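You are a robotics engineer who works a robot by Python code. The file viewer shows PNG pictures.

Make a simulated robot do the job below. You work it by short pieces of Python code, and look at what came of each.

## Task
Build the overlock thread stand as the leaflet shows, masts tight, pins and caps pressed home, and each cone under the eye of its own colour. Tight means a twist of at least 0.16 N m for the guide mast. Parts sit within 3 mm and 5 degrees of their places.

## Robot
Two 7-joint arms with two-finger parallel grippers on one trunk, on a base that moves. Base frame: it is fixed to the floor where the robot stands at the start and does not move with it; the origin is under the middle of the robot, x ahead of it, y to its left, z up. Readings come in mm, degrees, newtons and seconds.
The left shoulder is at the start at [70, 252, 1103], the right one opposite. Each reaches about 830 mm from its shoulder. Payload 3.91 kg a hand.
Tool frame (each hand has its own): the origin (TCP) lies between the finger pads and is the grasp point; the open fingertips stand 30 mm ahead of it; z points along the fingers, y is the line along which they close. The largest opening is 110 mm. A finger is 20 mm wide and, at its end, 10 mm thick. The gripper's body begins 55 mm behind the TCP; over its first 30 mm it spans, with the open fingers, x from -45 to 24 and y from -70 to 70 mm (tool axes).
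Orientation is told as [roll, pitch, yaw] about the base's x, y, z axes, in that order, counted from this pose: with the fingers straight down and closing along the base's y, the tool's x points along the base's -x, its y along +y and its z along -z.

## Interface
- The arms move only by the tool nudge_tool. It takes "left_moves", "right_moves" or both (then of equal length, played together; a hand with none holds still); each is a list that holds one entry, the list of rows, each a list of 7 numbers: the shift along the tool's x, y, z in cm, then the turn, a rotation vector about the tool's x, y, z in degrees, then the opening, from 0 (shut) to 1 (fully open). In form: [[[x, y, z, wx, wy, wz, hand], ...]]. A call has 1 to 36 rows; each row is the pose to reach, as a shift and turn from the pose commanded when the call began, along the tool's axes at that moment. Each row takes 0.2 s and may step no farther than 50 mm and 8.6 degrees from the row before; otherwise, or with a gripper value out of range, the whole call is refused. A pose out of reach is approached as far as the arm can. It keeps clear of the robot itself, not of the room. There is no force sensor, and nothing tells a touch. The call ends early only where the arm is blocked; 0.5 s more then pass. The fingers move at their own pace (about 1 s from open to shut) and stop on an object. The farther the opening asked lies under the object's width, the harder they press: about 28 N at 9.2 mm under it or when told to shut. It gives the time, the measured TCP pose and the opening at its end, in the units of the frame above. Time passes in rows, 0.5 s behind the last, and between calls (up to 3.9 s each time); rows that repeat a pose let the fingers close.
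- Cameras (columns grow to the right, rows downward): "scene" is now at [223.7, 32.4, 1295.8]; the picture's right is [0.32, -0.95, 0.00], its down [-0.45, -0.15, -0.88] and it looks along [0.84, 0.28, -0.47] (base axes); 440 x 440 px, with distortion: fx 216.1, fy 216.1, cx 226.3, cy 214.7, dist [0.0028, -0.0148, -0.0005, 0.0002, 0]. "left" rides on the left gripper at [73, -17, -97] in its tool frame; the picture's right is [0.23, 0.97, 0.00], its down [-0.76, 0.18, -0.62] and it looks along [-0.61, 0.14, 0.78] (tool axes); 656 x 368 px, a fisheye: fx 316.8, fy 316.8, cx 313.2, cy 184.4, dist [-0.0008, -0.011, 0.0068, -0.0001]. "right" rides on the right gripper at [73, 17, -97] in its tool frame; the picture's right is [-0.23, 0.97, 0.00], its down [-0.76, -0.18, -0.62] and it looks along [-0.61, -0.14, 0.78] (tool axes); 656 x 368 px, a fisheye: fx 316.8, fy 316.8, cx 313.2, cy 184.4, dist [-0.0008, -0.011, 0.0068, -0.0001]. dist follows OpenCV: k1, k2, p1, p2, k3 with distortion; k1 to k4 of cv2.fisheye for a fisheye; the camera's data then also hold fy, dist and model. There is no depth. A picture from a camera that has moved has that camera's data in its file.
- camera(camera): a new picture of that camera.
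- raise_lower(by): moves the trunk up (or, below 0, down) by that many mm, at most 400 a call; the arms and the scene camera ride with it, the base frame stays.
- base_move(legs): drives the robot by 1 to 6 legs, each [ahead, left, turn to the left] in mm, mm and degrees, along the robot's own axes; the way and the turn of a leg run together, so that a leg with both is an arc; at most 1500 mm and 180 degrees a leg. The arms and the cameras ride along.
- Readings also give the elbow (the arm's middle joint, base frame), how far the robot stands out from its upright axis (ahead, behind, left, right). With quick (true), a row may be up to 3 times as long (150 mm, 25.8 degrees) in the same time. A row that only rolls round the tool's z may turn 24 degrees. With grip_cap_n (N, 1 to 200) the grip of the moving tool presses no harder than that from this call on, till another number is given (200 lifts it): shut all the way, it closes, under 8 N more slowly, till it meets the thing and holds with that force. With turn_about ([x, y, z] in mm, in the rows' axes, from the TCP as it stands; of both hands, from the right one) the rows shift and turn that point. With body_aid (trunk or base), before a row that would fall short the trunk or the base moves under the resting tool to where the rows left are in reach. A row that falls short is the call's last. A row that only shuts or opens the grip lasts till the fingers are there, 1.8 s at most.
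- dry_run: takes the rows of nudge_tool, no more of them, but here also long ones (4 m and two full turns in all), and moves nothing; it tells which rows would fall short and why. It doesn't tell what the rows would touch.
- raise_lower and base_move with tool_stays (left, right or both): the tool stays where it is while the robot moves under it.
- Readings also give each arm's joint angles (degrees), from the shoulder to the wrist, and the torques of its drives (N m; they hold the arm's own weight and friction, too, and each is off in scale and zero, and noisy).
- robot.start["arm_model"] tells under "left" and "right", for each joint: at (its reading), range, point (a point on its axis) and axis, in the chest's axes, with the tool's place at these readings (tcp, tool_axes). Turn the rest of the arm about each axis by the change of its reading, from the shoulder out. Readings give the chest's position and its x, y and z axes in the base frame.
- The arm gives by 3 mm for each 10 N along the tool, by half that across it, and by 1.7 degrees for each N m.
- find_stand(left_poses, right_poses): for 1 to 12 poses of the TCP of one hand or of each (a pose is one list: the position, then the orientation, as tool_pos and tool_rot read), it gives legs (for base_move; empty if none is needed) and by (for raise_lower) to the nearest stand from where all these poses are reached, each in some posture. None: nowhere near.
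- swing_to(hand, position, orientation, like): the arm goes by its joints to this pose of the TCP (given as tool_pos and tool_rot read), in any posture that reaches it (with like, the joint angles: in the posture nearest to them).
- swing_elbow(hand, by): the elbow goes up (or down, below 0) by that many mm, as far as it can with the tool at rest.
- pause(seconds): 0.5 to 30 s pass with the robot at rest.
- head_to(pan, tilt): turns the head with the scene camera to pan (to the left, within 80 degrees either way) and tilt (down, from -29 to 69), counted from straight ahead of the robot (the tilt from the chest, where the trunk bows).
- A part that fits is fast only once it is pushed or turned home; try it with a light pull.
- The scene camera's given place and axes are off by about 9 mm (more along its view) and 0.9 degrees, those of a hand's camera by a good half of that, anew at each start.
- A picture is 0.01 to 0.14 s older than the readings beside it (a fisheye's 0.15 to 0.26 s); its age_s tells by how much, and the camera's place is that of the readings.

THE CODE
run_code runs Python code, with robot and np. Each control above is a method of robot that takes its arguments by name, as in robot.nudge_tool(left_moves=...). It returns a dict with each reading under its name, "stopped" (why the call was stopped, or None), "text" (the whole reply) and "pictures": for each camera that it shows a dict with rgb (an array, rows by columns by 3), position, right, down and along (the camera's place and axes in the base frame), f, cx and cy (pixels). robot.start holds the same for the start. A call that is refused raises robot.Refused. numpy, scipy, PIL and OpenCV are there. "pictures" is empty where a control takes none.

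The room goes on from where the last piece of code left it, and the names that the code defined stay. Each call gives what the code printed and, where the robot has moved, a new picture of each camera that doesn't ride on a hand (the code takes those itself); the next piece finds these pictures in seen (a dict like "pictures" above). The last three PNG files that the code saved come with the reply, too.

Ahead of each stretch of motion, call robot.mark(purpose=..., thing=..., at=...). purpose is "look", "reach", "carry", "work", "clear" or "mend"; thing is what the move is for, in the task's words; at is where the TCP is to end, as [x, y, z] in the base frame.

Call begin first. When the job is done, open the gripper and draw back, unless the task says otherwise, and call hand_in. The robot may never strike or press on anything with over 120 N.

Request:
begin()

```text
The code runs in /workdir/runs/start0.
time: 0.0
left_tool_pos: [393.7, 427.0, 1106.3]
left_tool_rot: [0.0, -0.1, 0.1]
left_width: 110.2
left_joint angles: [27.3, 120.0, 15.8, 110.3, 122.4, -90.6, 25.4]
left_joint torques: [7.13, 11.52, 6.5, -4.79, -0.11, 0.11, 0.06]
left_elbow: [107.0, 535.2, 1273.0]
right_tool_pos: [298.0, 7.3, 1144.7]
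right_tool_rot: [-0.1, 0.0, 0.0]
right_width: 109.9
right_joint angles: [134.7, 5.4, -59.9, 110.0, -63.1, 112.7, -65.8]
right_joint torques: [14.62, 2.57, 6.05, -1.72, 0.06, -0.06, -0.02]
right_elbow: [389.2, -257.7, 1204.8]
trunk travel left (down, up): [-367.0, 147.0]
robot x, y, heading: [3.8, 2.9, 0.0]
stands out: [461.0, 302.0, 615.0, 330.0]
chest position: [53.7, -0.0, 1112.3]
chest axes: [[0.8699, 0.0, -0.4932], [0.0, 1.0, 0.0], [0.4932, 0.0, 0.8699]]
head pan, tilt: [18.5, 28.3]
at 0 s; pictures: scene
```

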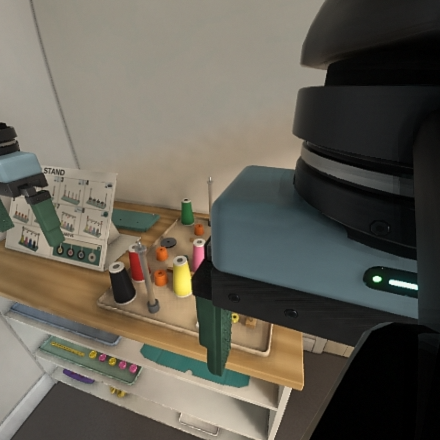

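```python
from PIL import Image
import cv2, json
print({k:(v if k not in('pictures','text','arm_model') else '...') for k,v in robot.start.items()})
print(robot.start['arm_model'])
def cam(c):
    r=robot.camera(camera=c)
    return r['pictures'][c]
def save(p,name,s=2):
    im=Image.fromarray(p['rgb']); im=im.resize((im.width*s,im.height*s),Image.LANCZOS); im.save(name)
P={}
for c in ['scene','left','right']:
    p=cam(c); P[c]=p
    print(c,{k:v for k,v in p.items() if k!='rgb'})
    save(p,c+'.png',2 if c!='scene' else 3)
```

```text
{'stopped': None, 'text': '...', 'time': 0.0, 'left_tool_pos': [393.7, 427.0, 1106.3], 'left_tool_rot': [0.0, -0.1, 0.1], 'left_width': 110.2, 'left_joint angles': [27.3, 120.0, 15.8, 110.3, 122.4, -90.6, 25.4], 'left_joint torques': [7.13, 11.52, 6.5, -4.79, -0.11, 0.11, 0.06], 'left_elbow': [107.0, 535.2, 1273.0], 'right_tool_pos': [298.0, 7.3, 1144.7], 'right_tool_rot': [-0.1, 0.0, 0.0], 'right_width': 109.9, 'right_joint angles': [134.7, 5.4, -59.9, 110.0, -63.1, 112.7, -65.8], 'right_joint torques': [14.62, 2.57, 6.05, -1.72, 0.06, -0.06, -0.02], 'right_elbow': [389.2, -257.7, 1204.8], 'trunk travel left (down, up)': [-367.0, 147.0], 'robot x, y, heading': [3.8, 2.9, 0.0], 'stands out': [461.0, 302.0, 615.0, 330.0], 'chest position': [53.7, -0.0, 1112.3], 'chest axes': [[0.8699, 0.0, -0.4932], [0.0, 1.0, 0.0], [0.4932, 0.0, 0.8699]], 'head pan, tilt': [18.5, 28.3], 'pictures': '...', 'arm_model': '...'}
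{'left': {'at': [27.33, 120.01, 15.75, 110.28, 122.45, -90.63, 25.44], 'range': [[-66.0, 170.0], [-23.0, 147.0], [-147.0, 147.0], [2.0, 144.0], [-164.0, 164.0], [-115.0, 115.0], [-172.0, 172.0]], 'point': [[20.0, 182.0, 0.0], [20.0, 252.0, 0.0], [-2.9, 338.5, 44.4], [-34.0, 536.1, 167.4], [44.0, 517.0, 231.5], [207.0, 427.7, 326.9], [234.2, 427.8, 279.0]], 'axis': [[0.0, -1.0, 0.0], [0.8884, 0.0, 0.4591], [0.2296, -0.866, -0.4443], [0.6238, 0.4813, -0.6157], [-0.7803, 0.4276, -0.4564], [-0.3715, -0.904, -0.2117], [-0.4944, -0.0004, 0.8692]], 'slides': [False, False, False, False, False, False, False], 'tcp': [301.0, 427.8, 161.7], 'tool_axes': [[-0.8692, -0.0022, -0.4944], [-0.0021, 1.0, -0.0007], [0.4944, 0.0004, -0.8692]]}, 'right': {'at': [134.7, 5.4, -59.95, 110.03, -63.12, 112.66, -65.81], 'range': [[-66.0, 170.0], [-23.0, 147.0], [-147.0, 147.0], [2.0, 144.0], [-164.0, 164.0], [-115.0, 115.0], [-172.0, 172.0]], 'point': [[20.0, -182.0, 0.0], [20.0, -252.0, 0.0], [90.7, -261.4, 69.9], [246.7, -257.5, 245.4], [212.6, -168.5, 284.0], [104.2, 7.4, 315.0], [131.3, 7.3, 267.2]], 'axis': [[0.0, -1.0, 0.0], [0.7034, 0.0, -0.7108], [0.7077, -0.0941, 0.7002], [-0.6423, -0.4986, 0.5821], [-0.5189, 0.8418, 0.1484], [-0.7935, -0.4099, -0.4498], [0.4932, -0.0003, -0.8699]], 'slides': [False, False, False, False, False, False, False], 'tcp': [197.9, 7.3, 149.7], 'tool_axes': [[-0.8699, -0.0001, -0.4932], [0.0, 1.0, -0.0003], [0.4932, -0.0003, -0.8699]]}}
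scene {'position': array([ 223.7,   32.4, 1295.8]), 'right': array([ 0.3168, -0.9485,  0.    ]), 'down': array([-0.449 , -0.1499, -0.8809]), 'along': array([ 0.8355,  0.2791, -0.4733]), 'f': 216.1, 'cx': 226.3, 'cy': 214.7, 'fy': 216.1, 'dist': array([ 0.0028, -0.0148, -0.0005,  0.0002,  0.    ]), 'model': 'radial', 'age_s': 0.046}
left {'position': array([ 322.3,  411.5, 1201.2]), 'right': array([-2.295e-01,  9.732e-01,  6.000e-04]), 'down': array([0.759 , 0.1786, 0.6261]), 'along': array([ 0.6092,  0.1441, -0.7798]), 'f': 316.8, 'cx': 313.2, 'cy': 184.4, 'fy': 316.8, 'dist': array([-0.0008, -0.011 ,  0.0068, -0.0001]), 'model': 'fisheye', 'age_s': 0.212}
right {'position': array([ 225.3,   24.1, 1243.6]), 'right': array([2.266e-01, 9.740e-01, 1.000e-04]), 'down': array([ 0.762 , -0.1774,  0.6228]), 'along': array([ 0.6066, -0.141 , -0.7824]), 'f': 316.8, 'cx': 313.2, 'cy': 184.4, 'fy': 316.8, 'dist': array([-0.0008, -0.011 ,  0.0068, -0.0001]), 'model': 'fisheye', 'age_s': 0.204}
at 0 s; pictures: scene.png, left.png, right.png
```

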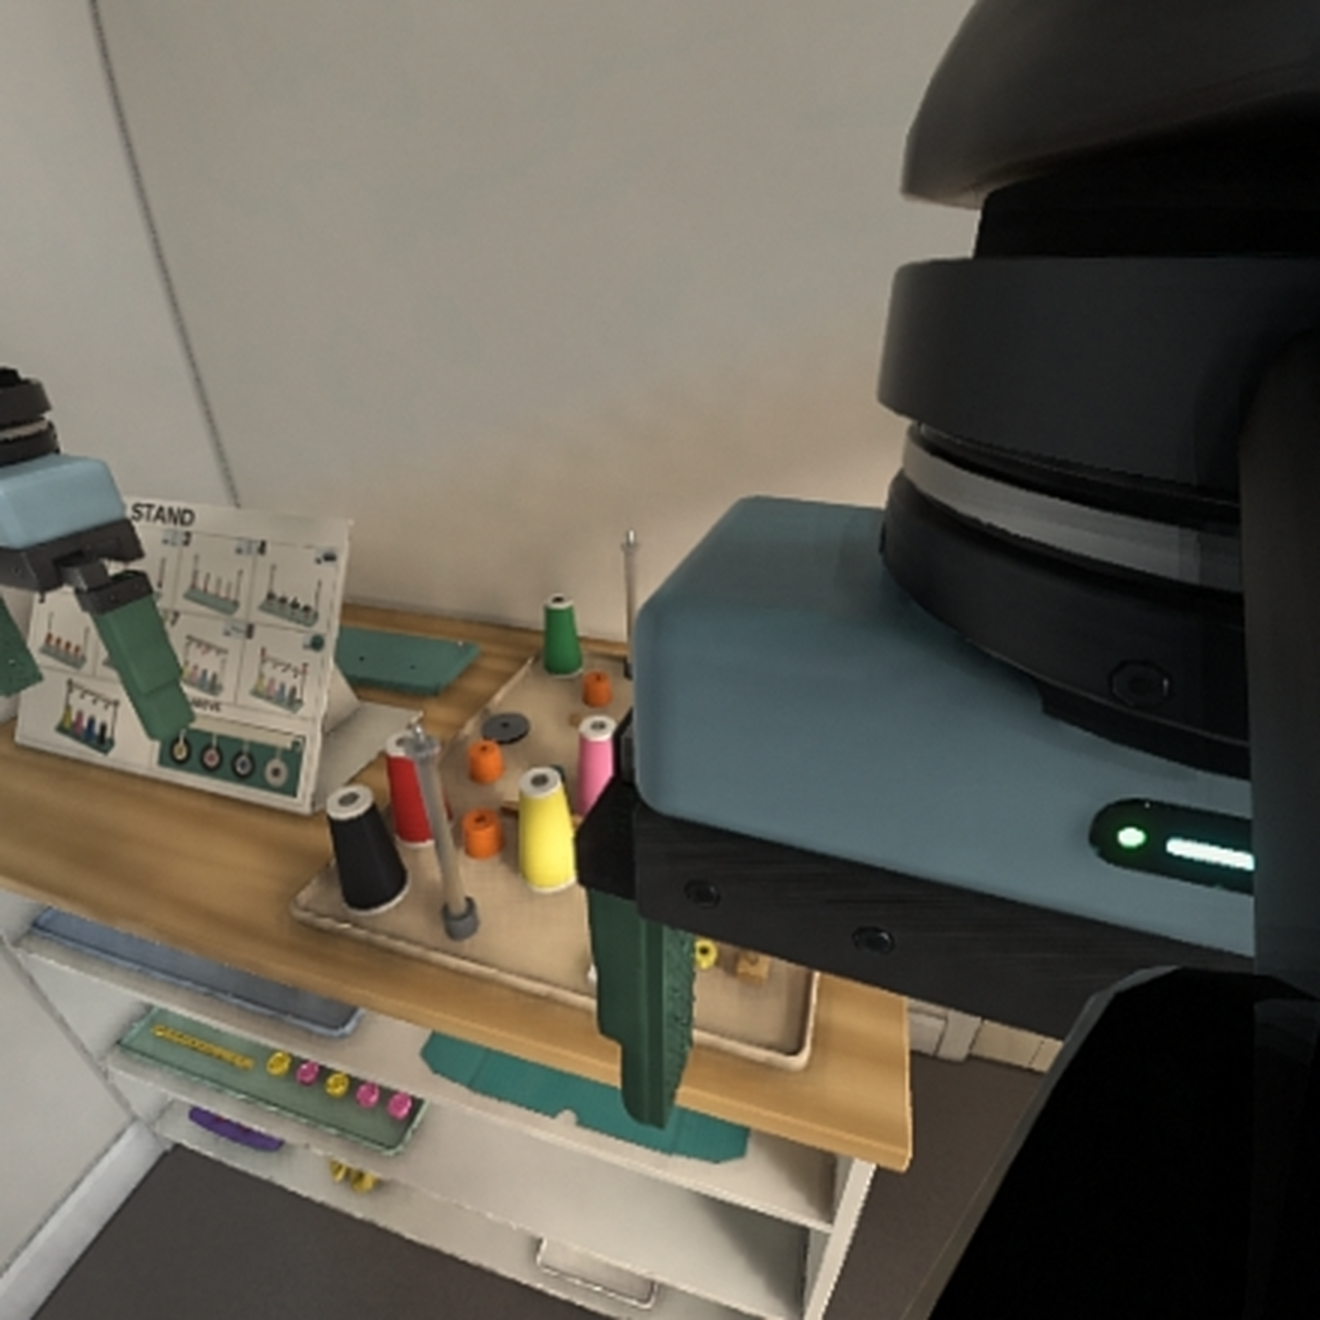

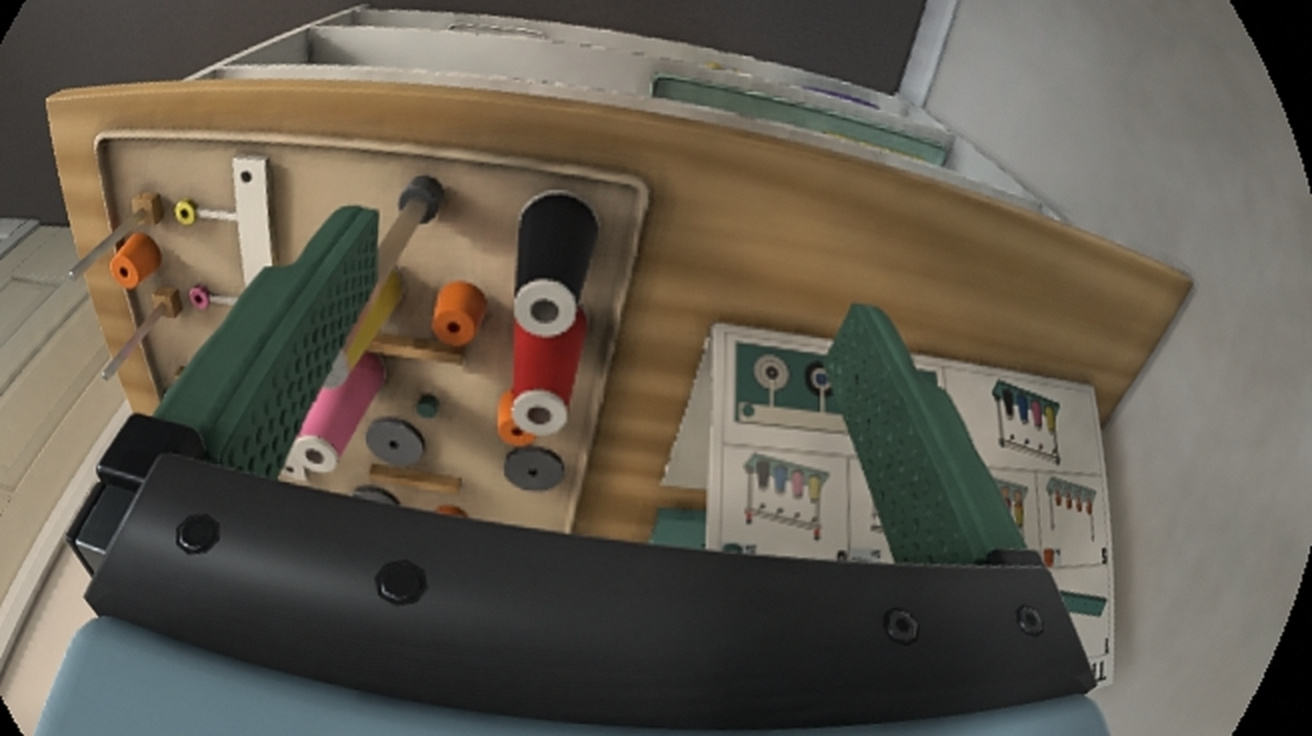

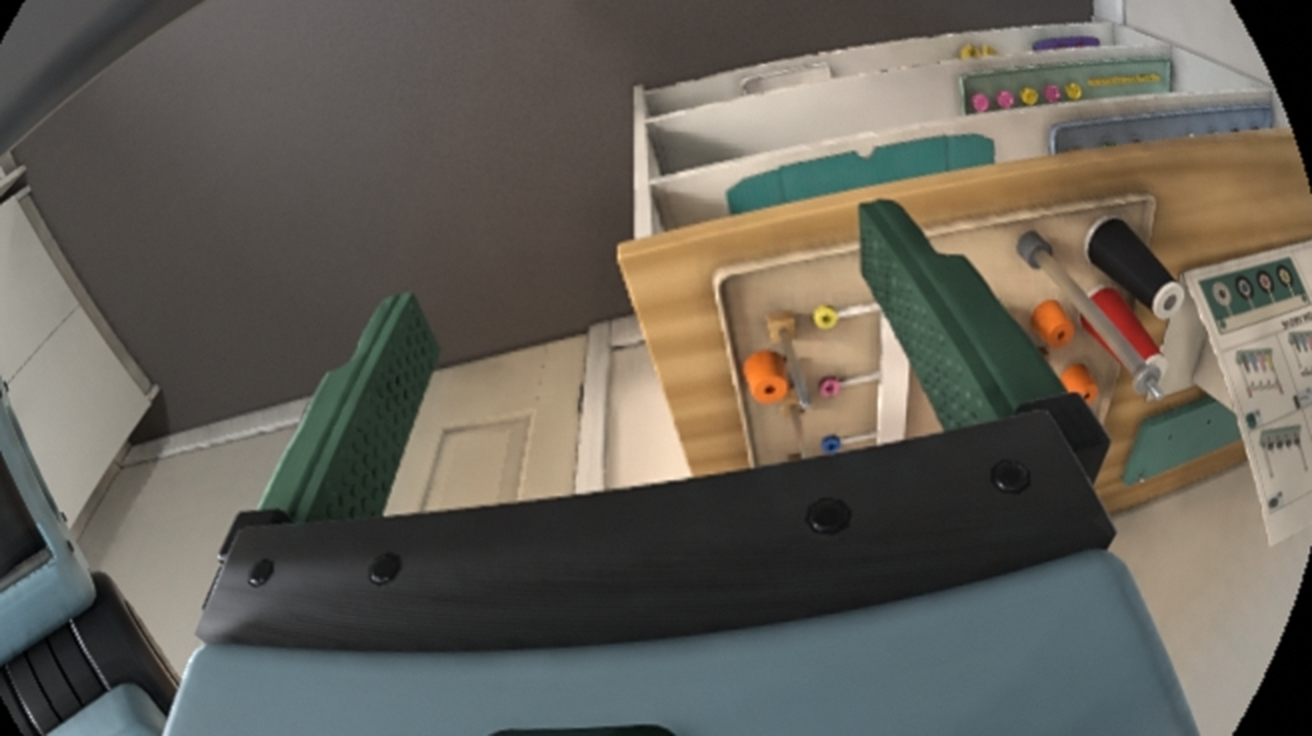

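```python
import numpy as np
from scipy.spatial.transform import Rotation as Rot
np.set_printoptions(precision=1,suppress=True,linewidth=150)
def ray(p,u,v):
    K=np.array([[p['f'],0,p['cx']],[0,p['fy'],p['cy']],[0,0,1.]])
    pt=np.array([[[u,v]]],float)
    if p['model']=='fisheye':
        x=(u-p['cx'])/p['f']; y=(v-p['cy'])/p['fy']; td=np.hypot(x,y); th=td; k=p['dist']
        for i in range(20):
            th=td/(1+k[0]*th**2+k[1]*th**4+k[2]*th**6+k[3]*th**8)
        d=np.array([np.sin(th)*x/max(td,1e-9),np.sin(th)*y/max(td,1e-9),np.cos(th)])
    else:
        q=cv2.undistortPoints(pt,K,np.array(p['dist']))[0,0]; d=np.array([q[0],q[1],1.])
    w=d[0]*np.array(p['right'])+d[1]*np.array(p['down'])+d[2]*np.array(p['along'])
    return np.array(p['position'],float),w/np.linalg.norm(w)
def proj(p,X):
    X=np.atleast_2d(np.array(X,float))-np.array(p['position'])
    c=np.stack([X@np.array(p['right']),X@np.array(p['down']),X@np.array(p['along'])],1)
    k=p['dist']
    if p['model']=='fisheye':
        r=np.hypot(c[:,0],c[:,1]); th=np.arctan2(r,c[:,2]); td=th*(1+k[0]*th**2+k[1]*th**4+k[2]*th**6+k[3]*th**8)
        x=td*c[:,0]/np.maximum(r,1e-9); y=td*c[:,1]/np.maximum(r,1e-9)
    else:
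        a=c[:,0]/c[:,2]; b=c[:,1]/c[:,2]; r2=a*a+b*b; f=1+k[0]*r2+k[1]*r2**2+k[4]*r2**3
        x=a*f+2*k[2]*a*b+k[3]*(r2+2*a*a); y=b*f+k[2]*(r2+2*b*b)+2*k[3]*a*b
    o=np.stack([p['f']*x+p['cx'],p['fy']*y+p['cy']],1)
    return o[0] if len(o)==1 else o
def onz(p,u,v,z):
    o,d=ray(p,u,v); return o+d*(z-o[2])/d[2]
def tri(obs):
    A=np.zeros((3,3)); b=np.zeros(3); R=[]
    for p,u,v in obs:
        o,d=ray(p,u,v); M=np.eye(3)-np.outer(d,d); A+=M; b+=M@o; R.append((o,M))
    X=np.linalg.solve(A,b)
    return X,np.array([np.linalg.norm(M@(X-o)) for o,M in R])
def S(u,v,s): return ((u+.5)/s-.5,(v+.5)/s-.5)
s,l,r=P['scene'],P['left'],P['right']
print('corner',tri([(s,*S(908,1158,3)),(l,*S(48,97,2)),(r,*S(618,245,2))]))
print('black top',tri([(s,*S(350,799,3)),(l,*S(546,309,2)),(r,*S(1168,299,2))]))
print('yellow eye',tri([(s,*S(704,953,3)),(l,*S(185,211,2)),(r,*S(825,316,2))]))
print('mast top',tri([(s,*S(416,718,3)),(r,*S(1157,396,2))]))
print('tray corner',tri([(s,*S(293,908,3)),(l,*S(648,183,2)),(r,*S(1153,197,2))]))
print('leaflet br',tri([(s,*S(310,812,3)),(l,*S(712,325,2)),(r,*S(1181,272,2))]))
print('leaflet tr',tri([(s,*S(353,521,3)),(r,*S(1270,543,2))]))
print('leaflet bl',tri([(s,*S(15,742,3)),(l,*S(1093,385,2))]))
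print('base corner',tri([(s,*S(480,647,3)),(r,*S(1125,480,2))]))
```

```text
corner (array([455.7, -36.9, 811.1]), array([10.4,  3.1, 13.5]))
black top (array([514.9, 412.1, 923. ]), array([15.4,  4.3, 11.7]))
yellow eye (array([544.2, 121.2, 825.8]), array([11.1,  1. , 10. ]))
mast top (array([893.5, 705.8, 700.5]), array([9.4, 9.4]))
tray corner (array([469. , 458.4, 831.2]), array([13. ,  4.7,  9.6]))
leaflet br (array([562. , 530.1, 832.2]), array([16.3,  3.9, 13.1]))
leaflet tr (array([1199.9, 1054.4,  895.3]), array([12., 12.]))
leaflet bl (array([480.6, 782.2, 929.1]), array([6.1, 6.1]))
base corner (array([1457. , 1001.9,  480.7]), array([16.2, 16.2]))
at 0 s; pictures: none, as the robot has not moved
```

```python
def crop(p,box,name,s=6,rot=0):
    a=p['rgb'] if isinstance(p,dict) else p
    im=Image.fromarray(a).crop(box); im=im.resize((im.width*s,im.height*s),Image.BICUBIC)
    if rot: im=im.rotate(rot,expand=True)
    im.save(name)
def camavg(c,n=4):
    ps=[cam(c) for i in range(n)]
    p=dict(ps[-1]); p['rgb']=np.clip(np.mean([q['rgb'].astype(float) for q in ps],0)+.5,0,255).astype(np.uint8); return p
P={c:camavg(c,6) for c in ['scene','left','right']}
crop(P['scene'],(0,155,170,290),'a.png',8)
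crop(P['left'],(320,150,580,368),'b.png',5,180)
crop(P['right'],(540,120,656,280),'c.png',7,180)
```

```text
at 0 s; pictures: a.png, b.png, c.png
```

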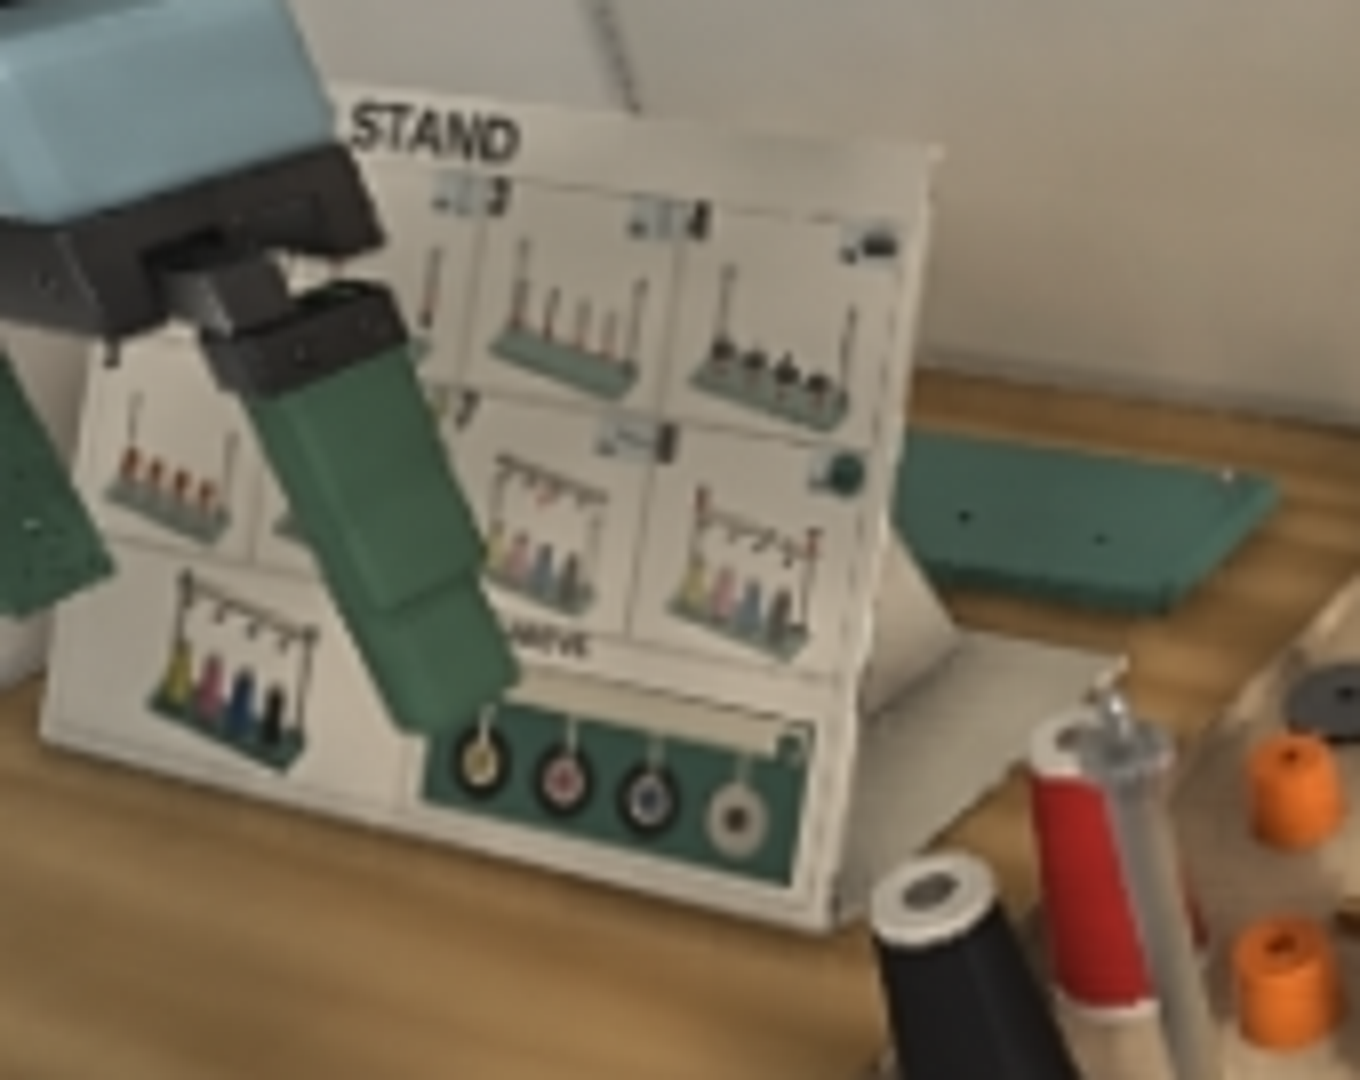

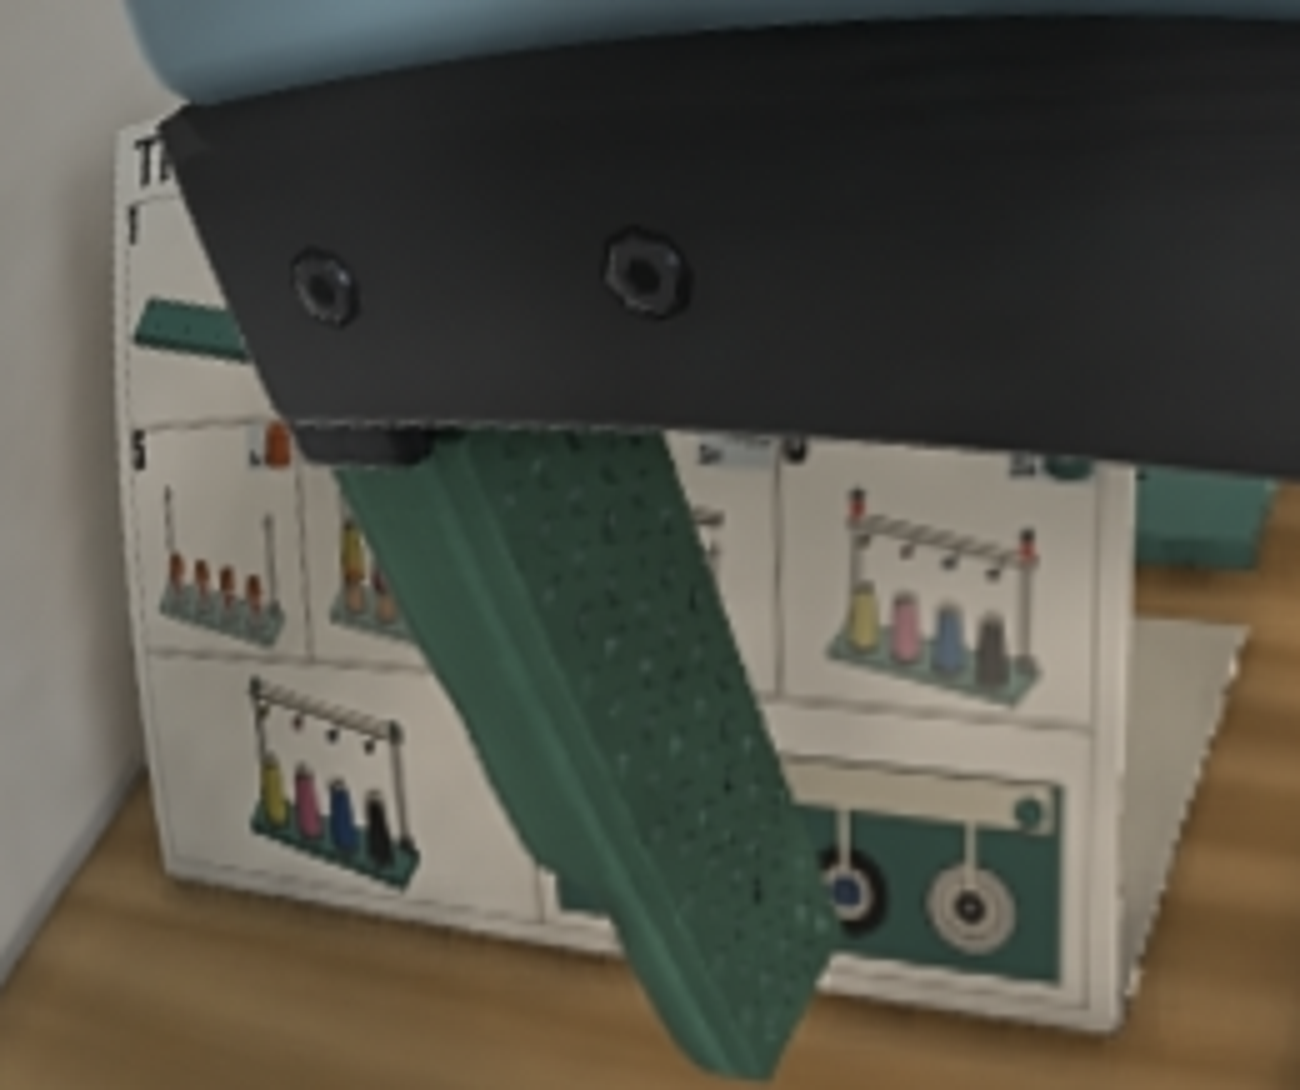

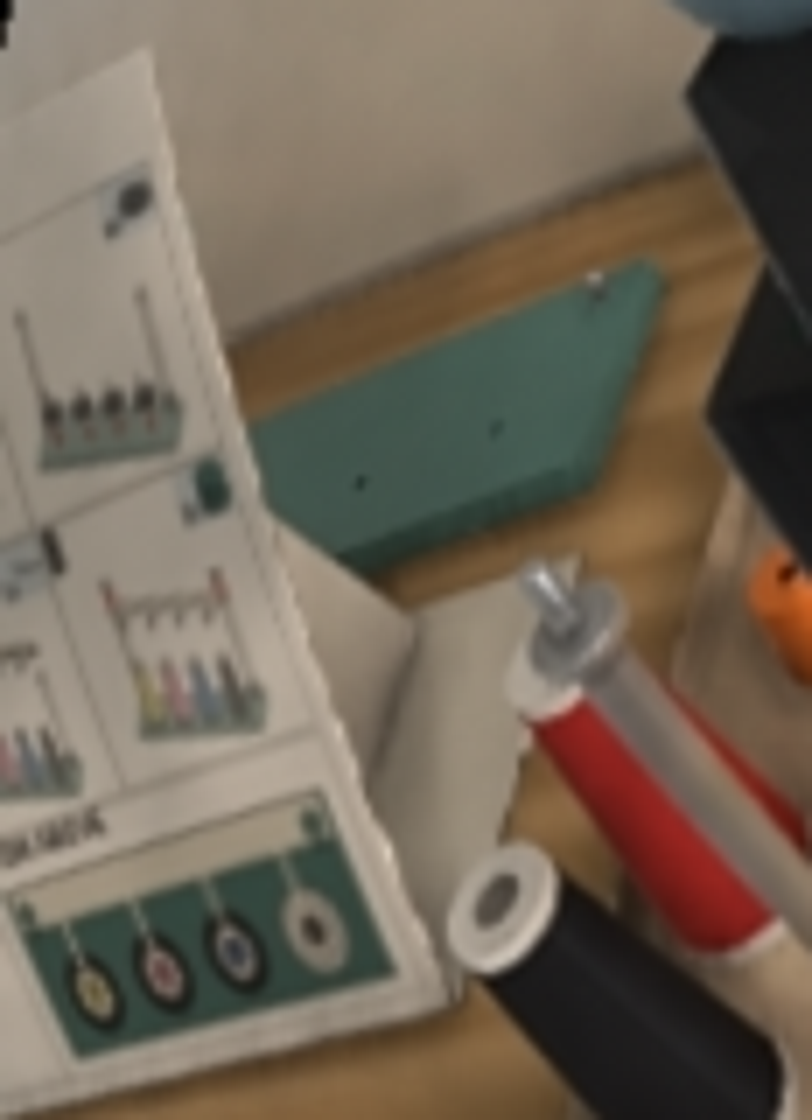

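```python
s,l,r=P['scene'],P['left'],P['right']
for z in (815,830):
  print(z)
  for n,p,u,v,k in [('FR',l,48,97,2),('FR',r,618,245,2),('FR',s,908,1158,3),('FL',l,1193,275,2),('left edge',l,1105,425,2),('back',s,345,603,3),('back',s,630,640,3),('front',s,0,880,3),
   ('leaf br',l,712,325,2),('leaf bl',l,1093,385,2),('leaf br',s,310,812,3),('leaf bl',s,15,742,3),('easel',s,425,712,3),('easel',l,663,485,2),('base fr',s,440,697,3),('base br',s,480,655,3),('base fr',l,652,508,2),
   ('tray FL',l,648,183,2),('tray FR',l,97,135,2),('tray FL',s,293,908,3),('trayFR',s,805,1066,3),('tray BL',s,535,655,3)]:
    print(n,onz(p,*S(u,v,k),z))
print('wall floor',onz(l,*S(900,95,2),0),onz(l,*S(925,0,2),0),onz(s,*S(170,1150,3),0),onz(s,*S(20,1315,3),0))
```

```text
815
FR [457.5 -34.2 815. ]
FR [439.  -32.5 815. ]
FR [464.9 -39.7 815. ]
FL [389.2 979.7 815. ]
left edge [ 580.9 1002.1  815. ]
back [1033.4  932.4  815. ]
back [1063.5  396.6  815. ]
front [421.5 777.8 815. ]
leaf br [568.3 534.9 815. ]
leaf bl [537.7 936.9 815. ]
leaf br [593.3 569.4 815. ]
leaf bl [ 569.5 1017.4  815. ]
easel [789.9 574.9 815. ]
easel [750.5 547.2 815. ]
base fr [826.8 578.8 815. ]
base br [945.6 594.7 815. ]
base fr [786. 546. 815.]
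tray FL [470.2 460.7 815. ]
tray FR [489.7  24.  815. ]
tray FL [491.3 486.7 815. ]
trayFR [501.3  31.5 815. ]
tray BL [972.2 515.2 815. ]
830
FR [452.2 -16.9 830. ]
FR [431.6 -30.5 830. ]
FR [457.4 -37.5 830. ]
FL [386.6 957.6 830. ]
left edge [570.9 979.2 830. ]
back [1008.1  904.4  830. ]
back [1037.3  385.3  830. ]
front [415.3 754.6 830. ]
leaf br [558.7 530.1 830. ]
leaf bl [529.3 916.5 830. ]
leaf br [581.7 552.7 830. ]
leaf bl [558.7 986.7 830. ]
easel [772.2 557.9 830. ]
easel [733.9 541.9 830. ]
base fr [808.  561.8 830. ]
base br [923.1 577.1 830. ]
base fr [768.  540.8 830. ]
tray FL [464.5 458.7 830. ]
tray FR [483.2  39.  830. ]
tray FL [482.9 472.5 830. ]
trayFR [492.7  31.6 830. ]
tray BL [948.9 500.2 830. ]
wall floor [ 452.5 1002.9    0. ] [247.5 980.9   0. ] [ 469.5 1049.6    0. ] [ 197.9 1060.5    0. ]
at 0 s; pictures: none, as the robot has not moved
```

```python
def fs(**k):
    try:
        r=robot.find_stand(**k); print(r['text'])
    except robot.Refused as e: print('refused',e)
fs(left_poses=[[820,600,900,0,0,0],[820,820,900,0,0,0]])
fs(left_poses=[[900,570,1100,0,0,0],[900,860,1100,0,0,0]])
fs(left_poses=[[900,570,1100,0,0,0],[900,860,1100,0,0,0],[550,300,900,0,0,0]])
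fs(left_poses=[[900,570,1100,0,-30,0],[900,860,1100,0,-30,0],[550,300,900,0,-30,0]])
fs(left_poses=[[900,570,1100,0,0,0],[900,860,1100,0,0,0],[550,100,900,0,0,0],[900,100,900,0,0,0]])
fs(right_poses=[[900,570,1100,0,0,0],[900,860,1100,0,0,0],[550,100,900,0,0,0],[900,100,900,0,0,0]])
```

```text
legs: [[150.0, 450.0, 0.0], [0.0, 0.0, -30.0]]
by: 0.0
legs: [[150.0, 450.0, 0.0], [0.0, 0.0, -60.0]]
by: 100.0
legs: [[150.0, 450.0, 0.0], [0.0, 0.0, -60.0]]
by: 100.0
legs: [[150.0, 450.0, 0.0], [0.0, 0.0, -30.0]]
by: 0.0
legs: None
by: None
legs: None
by: None
at 0 s; pictures: scene
```

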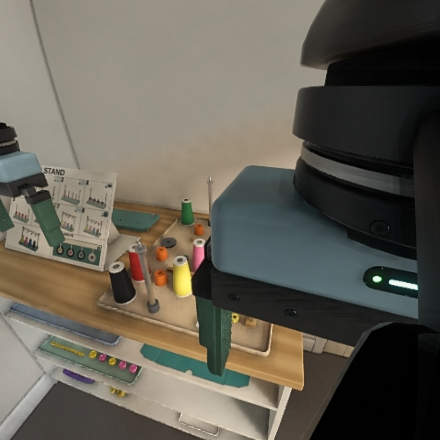

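```python
R0=np.diag([-1.,1,-1])
def RM(rpy): return Rot.from_euler('xyz',rpy,degrees=True).as_matrix()@R0
def RPY(R): return Rot.from_matrix(R@R0.T).as_euler('xyz',degrees=True)
ST=dict(robot.start)
GR={'left':1.0,'right':1.0}
LOG=[]
def upd(r):
    for k,v in r.items():
        if k not in('pictures',): ST[k]=v
    return r
def pose(h): return np.array(ST[h+'_tool_pos'],float),RM(ST[h+'_tool_rot'])
CMD={h:pose(h) for h in('left','right')}
def sync(h=None):
    for k in ([h] if h else ['left','right']): CMD[k]=pose(k)
def show(h='left'):
    p,R=pose(h); c,Rc=CMD[h]
    print(h,'t',ST['time'],'pos',p,'rot',np.array(ST[h+'_tool_rot']),'w',ST[h+'_width'],'| meas-cmd',p-c,np.degrees(Rot.from_matrix(R@Rc.T).as_rotvec()),'| stopped',ST.get('stopped'))
    print('   q',ST[h+'_joint angles'],'elbow',ST[h+'_elbow'],'tau',ST[h+'_joint torques'])
def path(h,wps,step=45,ang=8,start=None,g0=None):
    # wps: list of (pos,R or rpy,grip[,step]) -> list of (pos,R,grip)
    p,R=start if start is not None else CMD[h]; g=GR[h] if g0 is None else g0; out=[]
    for w in wps:
        q=p if w[0] is None else np.array(w[0],float)
        Q=R if w[1] is None else (RM(w[1]) if np.ndim(w[1])==1 else np.array(w[1]))
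        g2=g if len(w)<3 or w[2] is None else w[2]
        st=w[3] if len(w)>3 else step
        rv=Rot.from_matrix(R.T@Q).as_rotvec()
        a=ang
        if np.linalg.norm(rv[:2])<1e-4 and np.linalg.norm(q-p)<1e-3: a=22
        n=max(1,int(np.ceil(max(np.linalg.norm(q-p)/st,np.degrees(np.linalg.norm(rv))/a)-1e-9)))
        for i in range(1,n+1):
            t=i/n; out.append((p+(q-p)*t,R@Rot.from_rotvec(rv*t).as_matrix(),g+(g2-g)*t))
        p,R,g=q,Q,g2
    return out
def rows(h,pts):
    p,R=CMD[h]; o=[]
    for q,Q,g in pts:
        o.append([float(x) for x in list(R.T@(q-p)/10)+list(np.degrees(Rot.from_matrix(R.T@Q).as_rotvec()))+[min(1,max(0,g))]])
    return o
def run(dry=False,verbose=True,**kw):
    hs={h:kw.pop(h) for h in('left','right') if h in kw}
    n=max(len(v) for v in hs.values())
    for h in hs: hs[h]=list(hs[h])+[hs[h][-1]]*(n-len(hs[h]))
    if dry:
        k=max(1,int(np.ceil(n/36)))
        r=robot.dry_run(**{h+'_moves':[rows(h,(v[::-1][::k])[::-1])] for h,v in hs.items()}); print(r['text']); return r
    for i in range(0,n,36):
        r=upd(robot.nudge_tool(**{h+'_moves':[rows(h,v[i:i+36])] for h,v in hs.items()},**kw))
        for h,v in hs.items():
            e=v[i:i+36][-1]; CMD[h]=(e[0],e[1]); GR[h]=e[2]
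        LOG.append(r['text'])
        if r['stopped']:
            print('STOPPED',r['text']); 
            for h in hs: show(h)
            sync(); return r
    if verbose:
        for h in hs: show(h)
    return r
def go(h,wps,dry=False,step=45,ang=8,**kw): return run(dry=dry,**{h:path(h,wps,step,ang)},**kw)
SH=[]
def shot(c,n=3):
    p=camavg(c,n)
    if c!='scene': p['tool']=pose(c); p['cmd']=CMD[c]; p['w']=ST[c+'_width']
    p['cam']=c; p['id']=len(SH); p['t']=ST['time']; SH.append(p); return p
for c in ['scene','left','right']: shot(c)
L=path('left',[([420,715,1060],[0,-45,-8],1)])
Rr=path('right',[([280,-230,1100],[0,0,0],1)],step=35)
run(dry=True,left=L,right=Rr)
```

```text
right hand would fall short: row 2, 3, 4, 5, 6, 7 (row 2: the arm would meet the robot's body; short by 11.0 mm and 0.0 degrees; another posture of the arm reaches the last pose; with body_aid the robot looks for a place from which the rows are in reach)
at 0 s; pictures: scene
```

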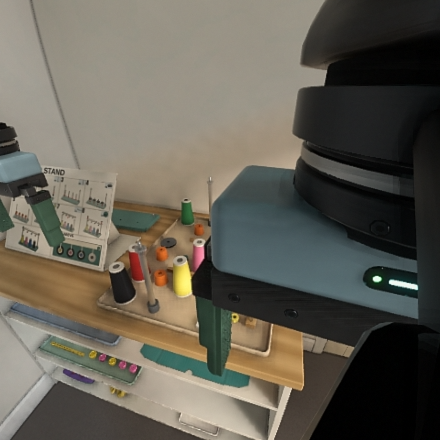

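```python
for wp in [[([350,-230,1080],[0,0,0],1)],[([350,-80,1110],[0,0,0],1),([320,-270,1050],[0,0,0],1)],[([380,-260,1100],[0,-10,0],1)]]:
    run(dry=True,left=L,right=path('right',wp,step=38))
print(len(L))
```

```text
every row is in reach
every row is in reach
every row is in reach
7
at 0 s; pictures: scene
```

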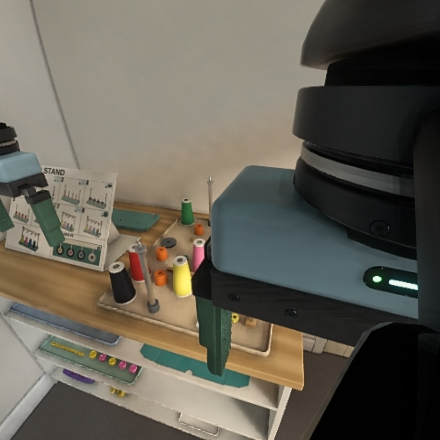

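```python
robot.mark(purpose='look',thing='leaflet',at=[420,715,1060])
run(left=L,right=path('right',[([345,-250,1100],[0,0,0],1)],step=38))
l=shot('left',6); s=shot('scene',6); r=shot('right')
Image.fromarray(l['rgb'][::-1,::-1]).resize((656*2,368*2),Image.BICUBIC).save('a.png')
save(s,'b.png',3)
```

```text
left t 2.1 pos [ 418.9  716.  1058.1] rot [  0.2 -45.1  -8.2] w 110.2 | meas-cmd [-1.1  1.  -1.9] [ 0.1 -0.1 -0.1] | stopped None
   q [87.6, 105.9, -54.0, 77.7, 123.7, -59.5, -39.2] elbow [23.4, 579.9, 1151.1] tau [3.52, 10.29, 8.2, -1.47, 0.17, 0.73, 0.04]
right t 2.1 pos [ 346.2 -250.  1099.6] rot [0. 0. 0.] w 109.9 | meas-cmd [ 1.2  0.  -0.4] [-0.  0.  0.] | stopped None
   q [140.7, 59.1, -75.0, 128.4, -59.6, 107.9, -104.3] elbow [248.5, -521.5, 1178.8] tau [12.37, -1.93, 5.6, -2.64, 0.17, 0.09, -0.03]
at 2 s; pictures: scene, a.png, b.png
```

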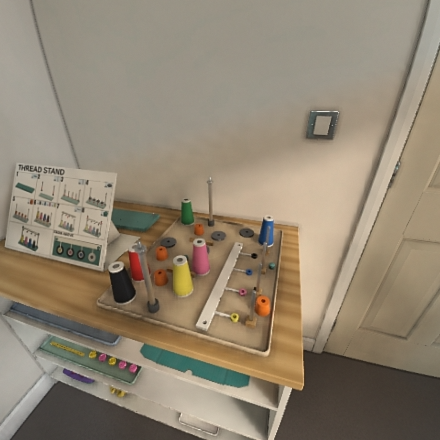

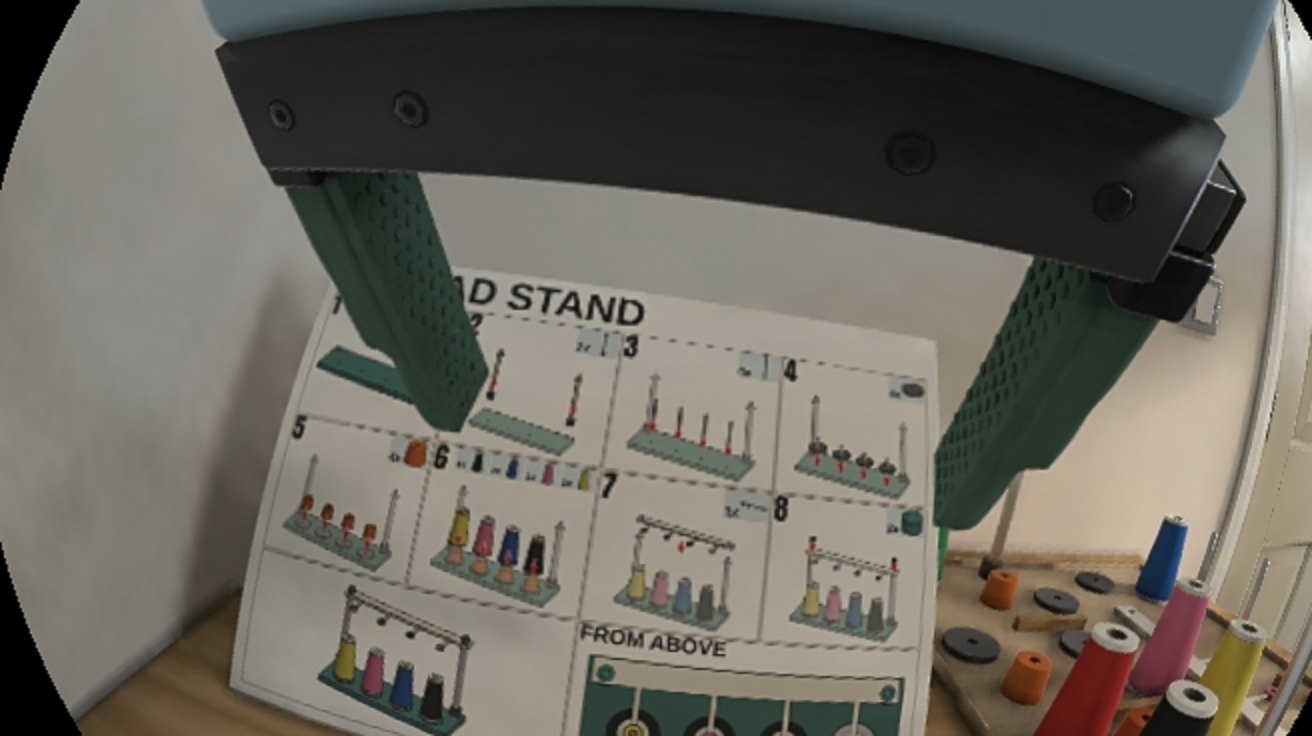

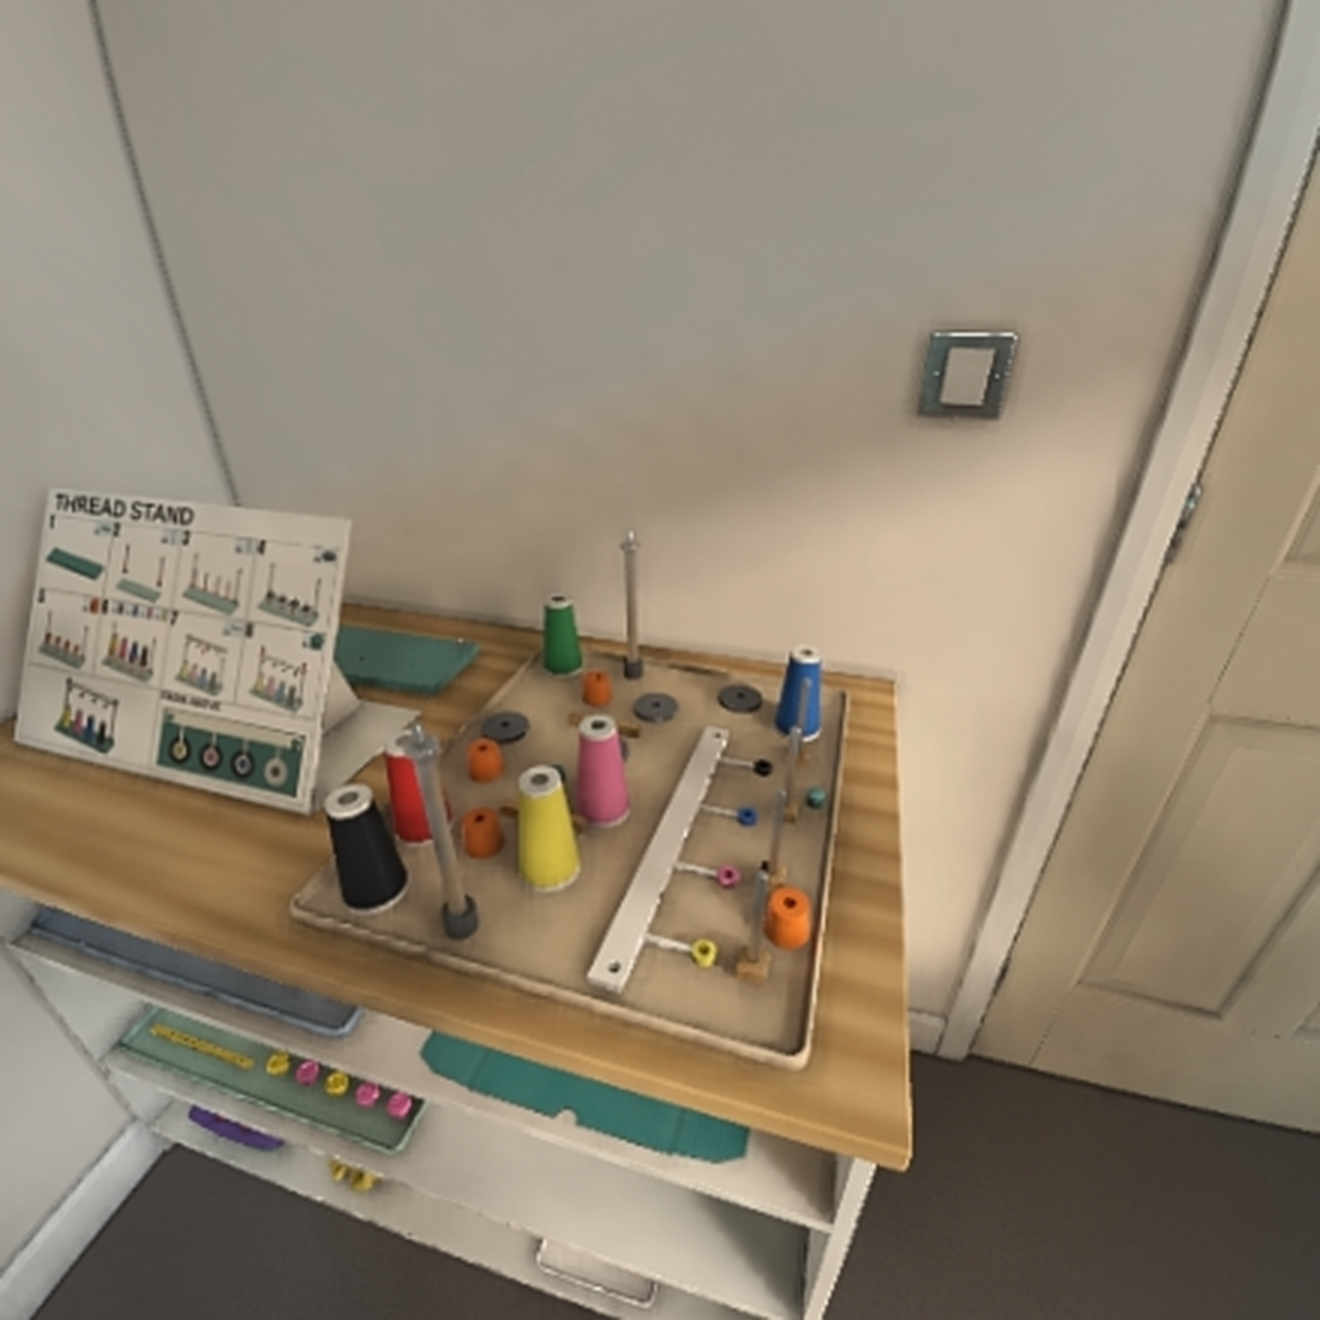

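```python
crop(l['rgb'][::-1,::-1],(225,140,475,330),'a.png',6)
crop(l['rgb'][::-1,::-1],(110,195,320,368),'b.png',7)
crop(s,(90,165,300,365),'c.png',7)
```

```text
at 2 s; pictures: a.png, b.png, c.png
```

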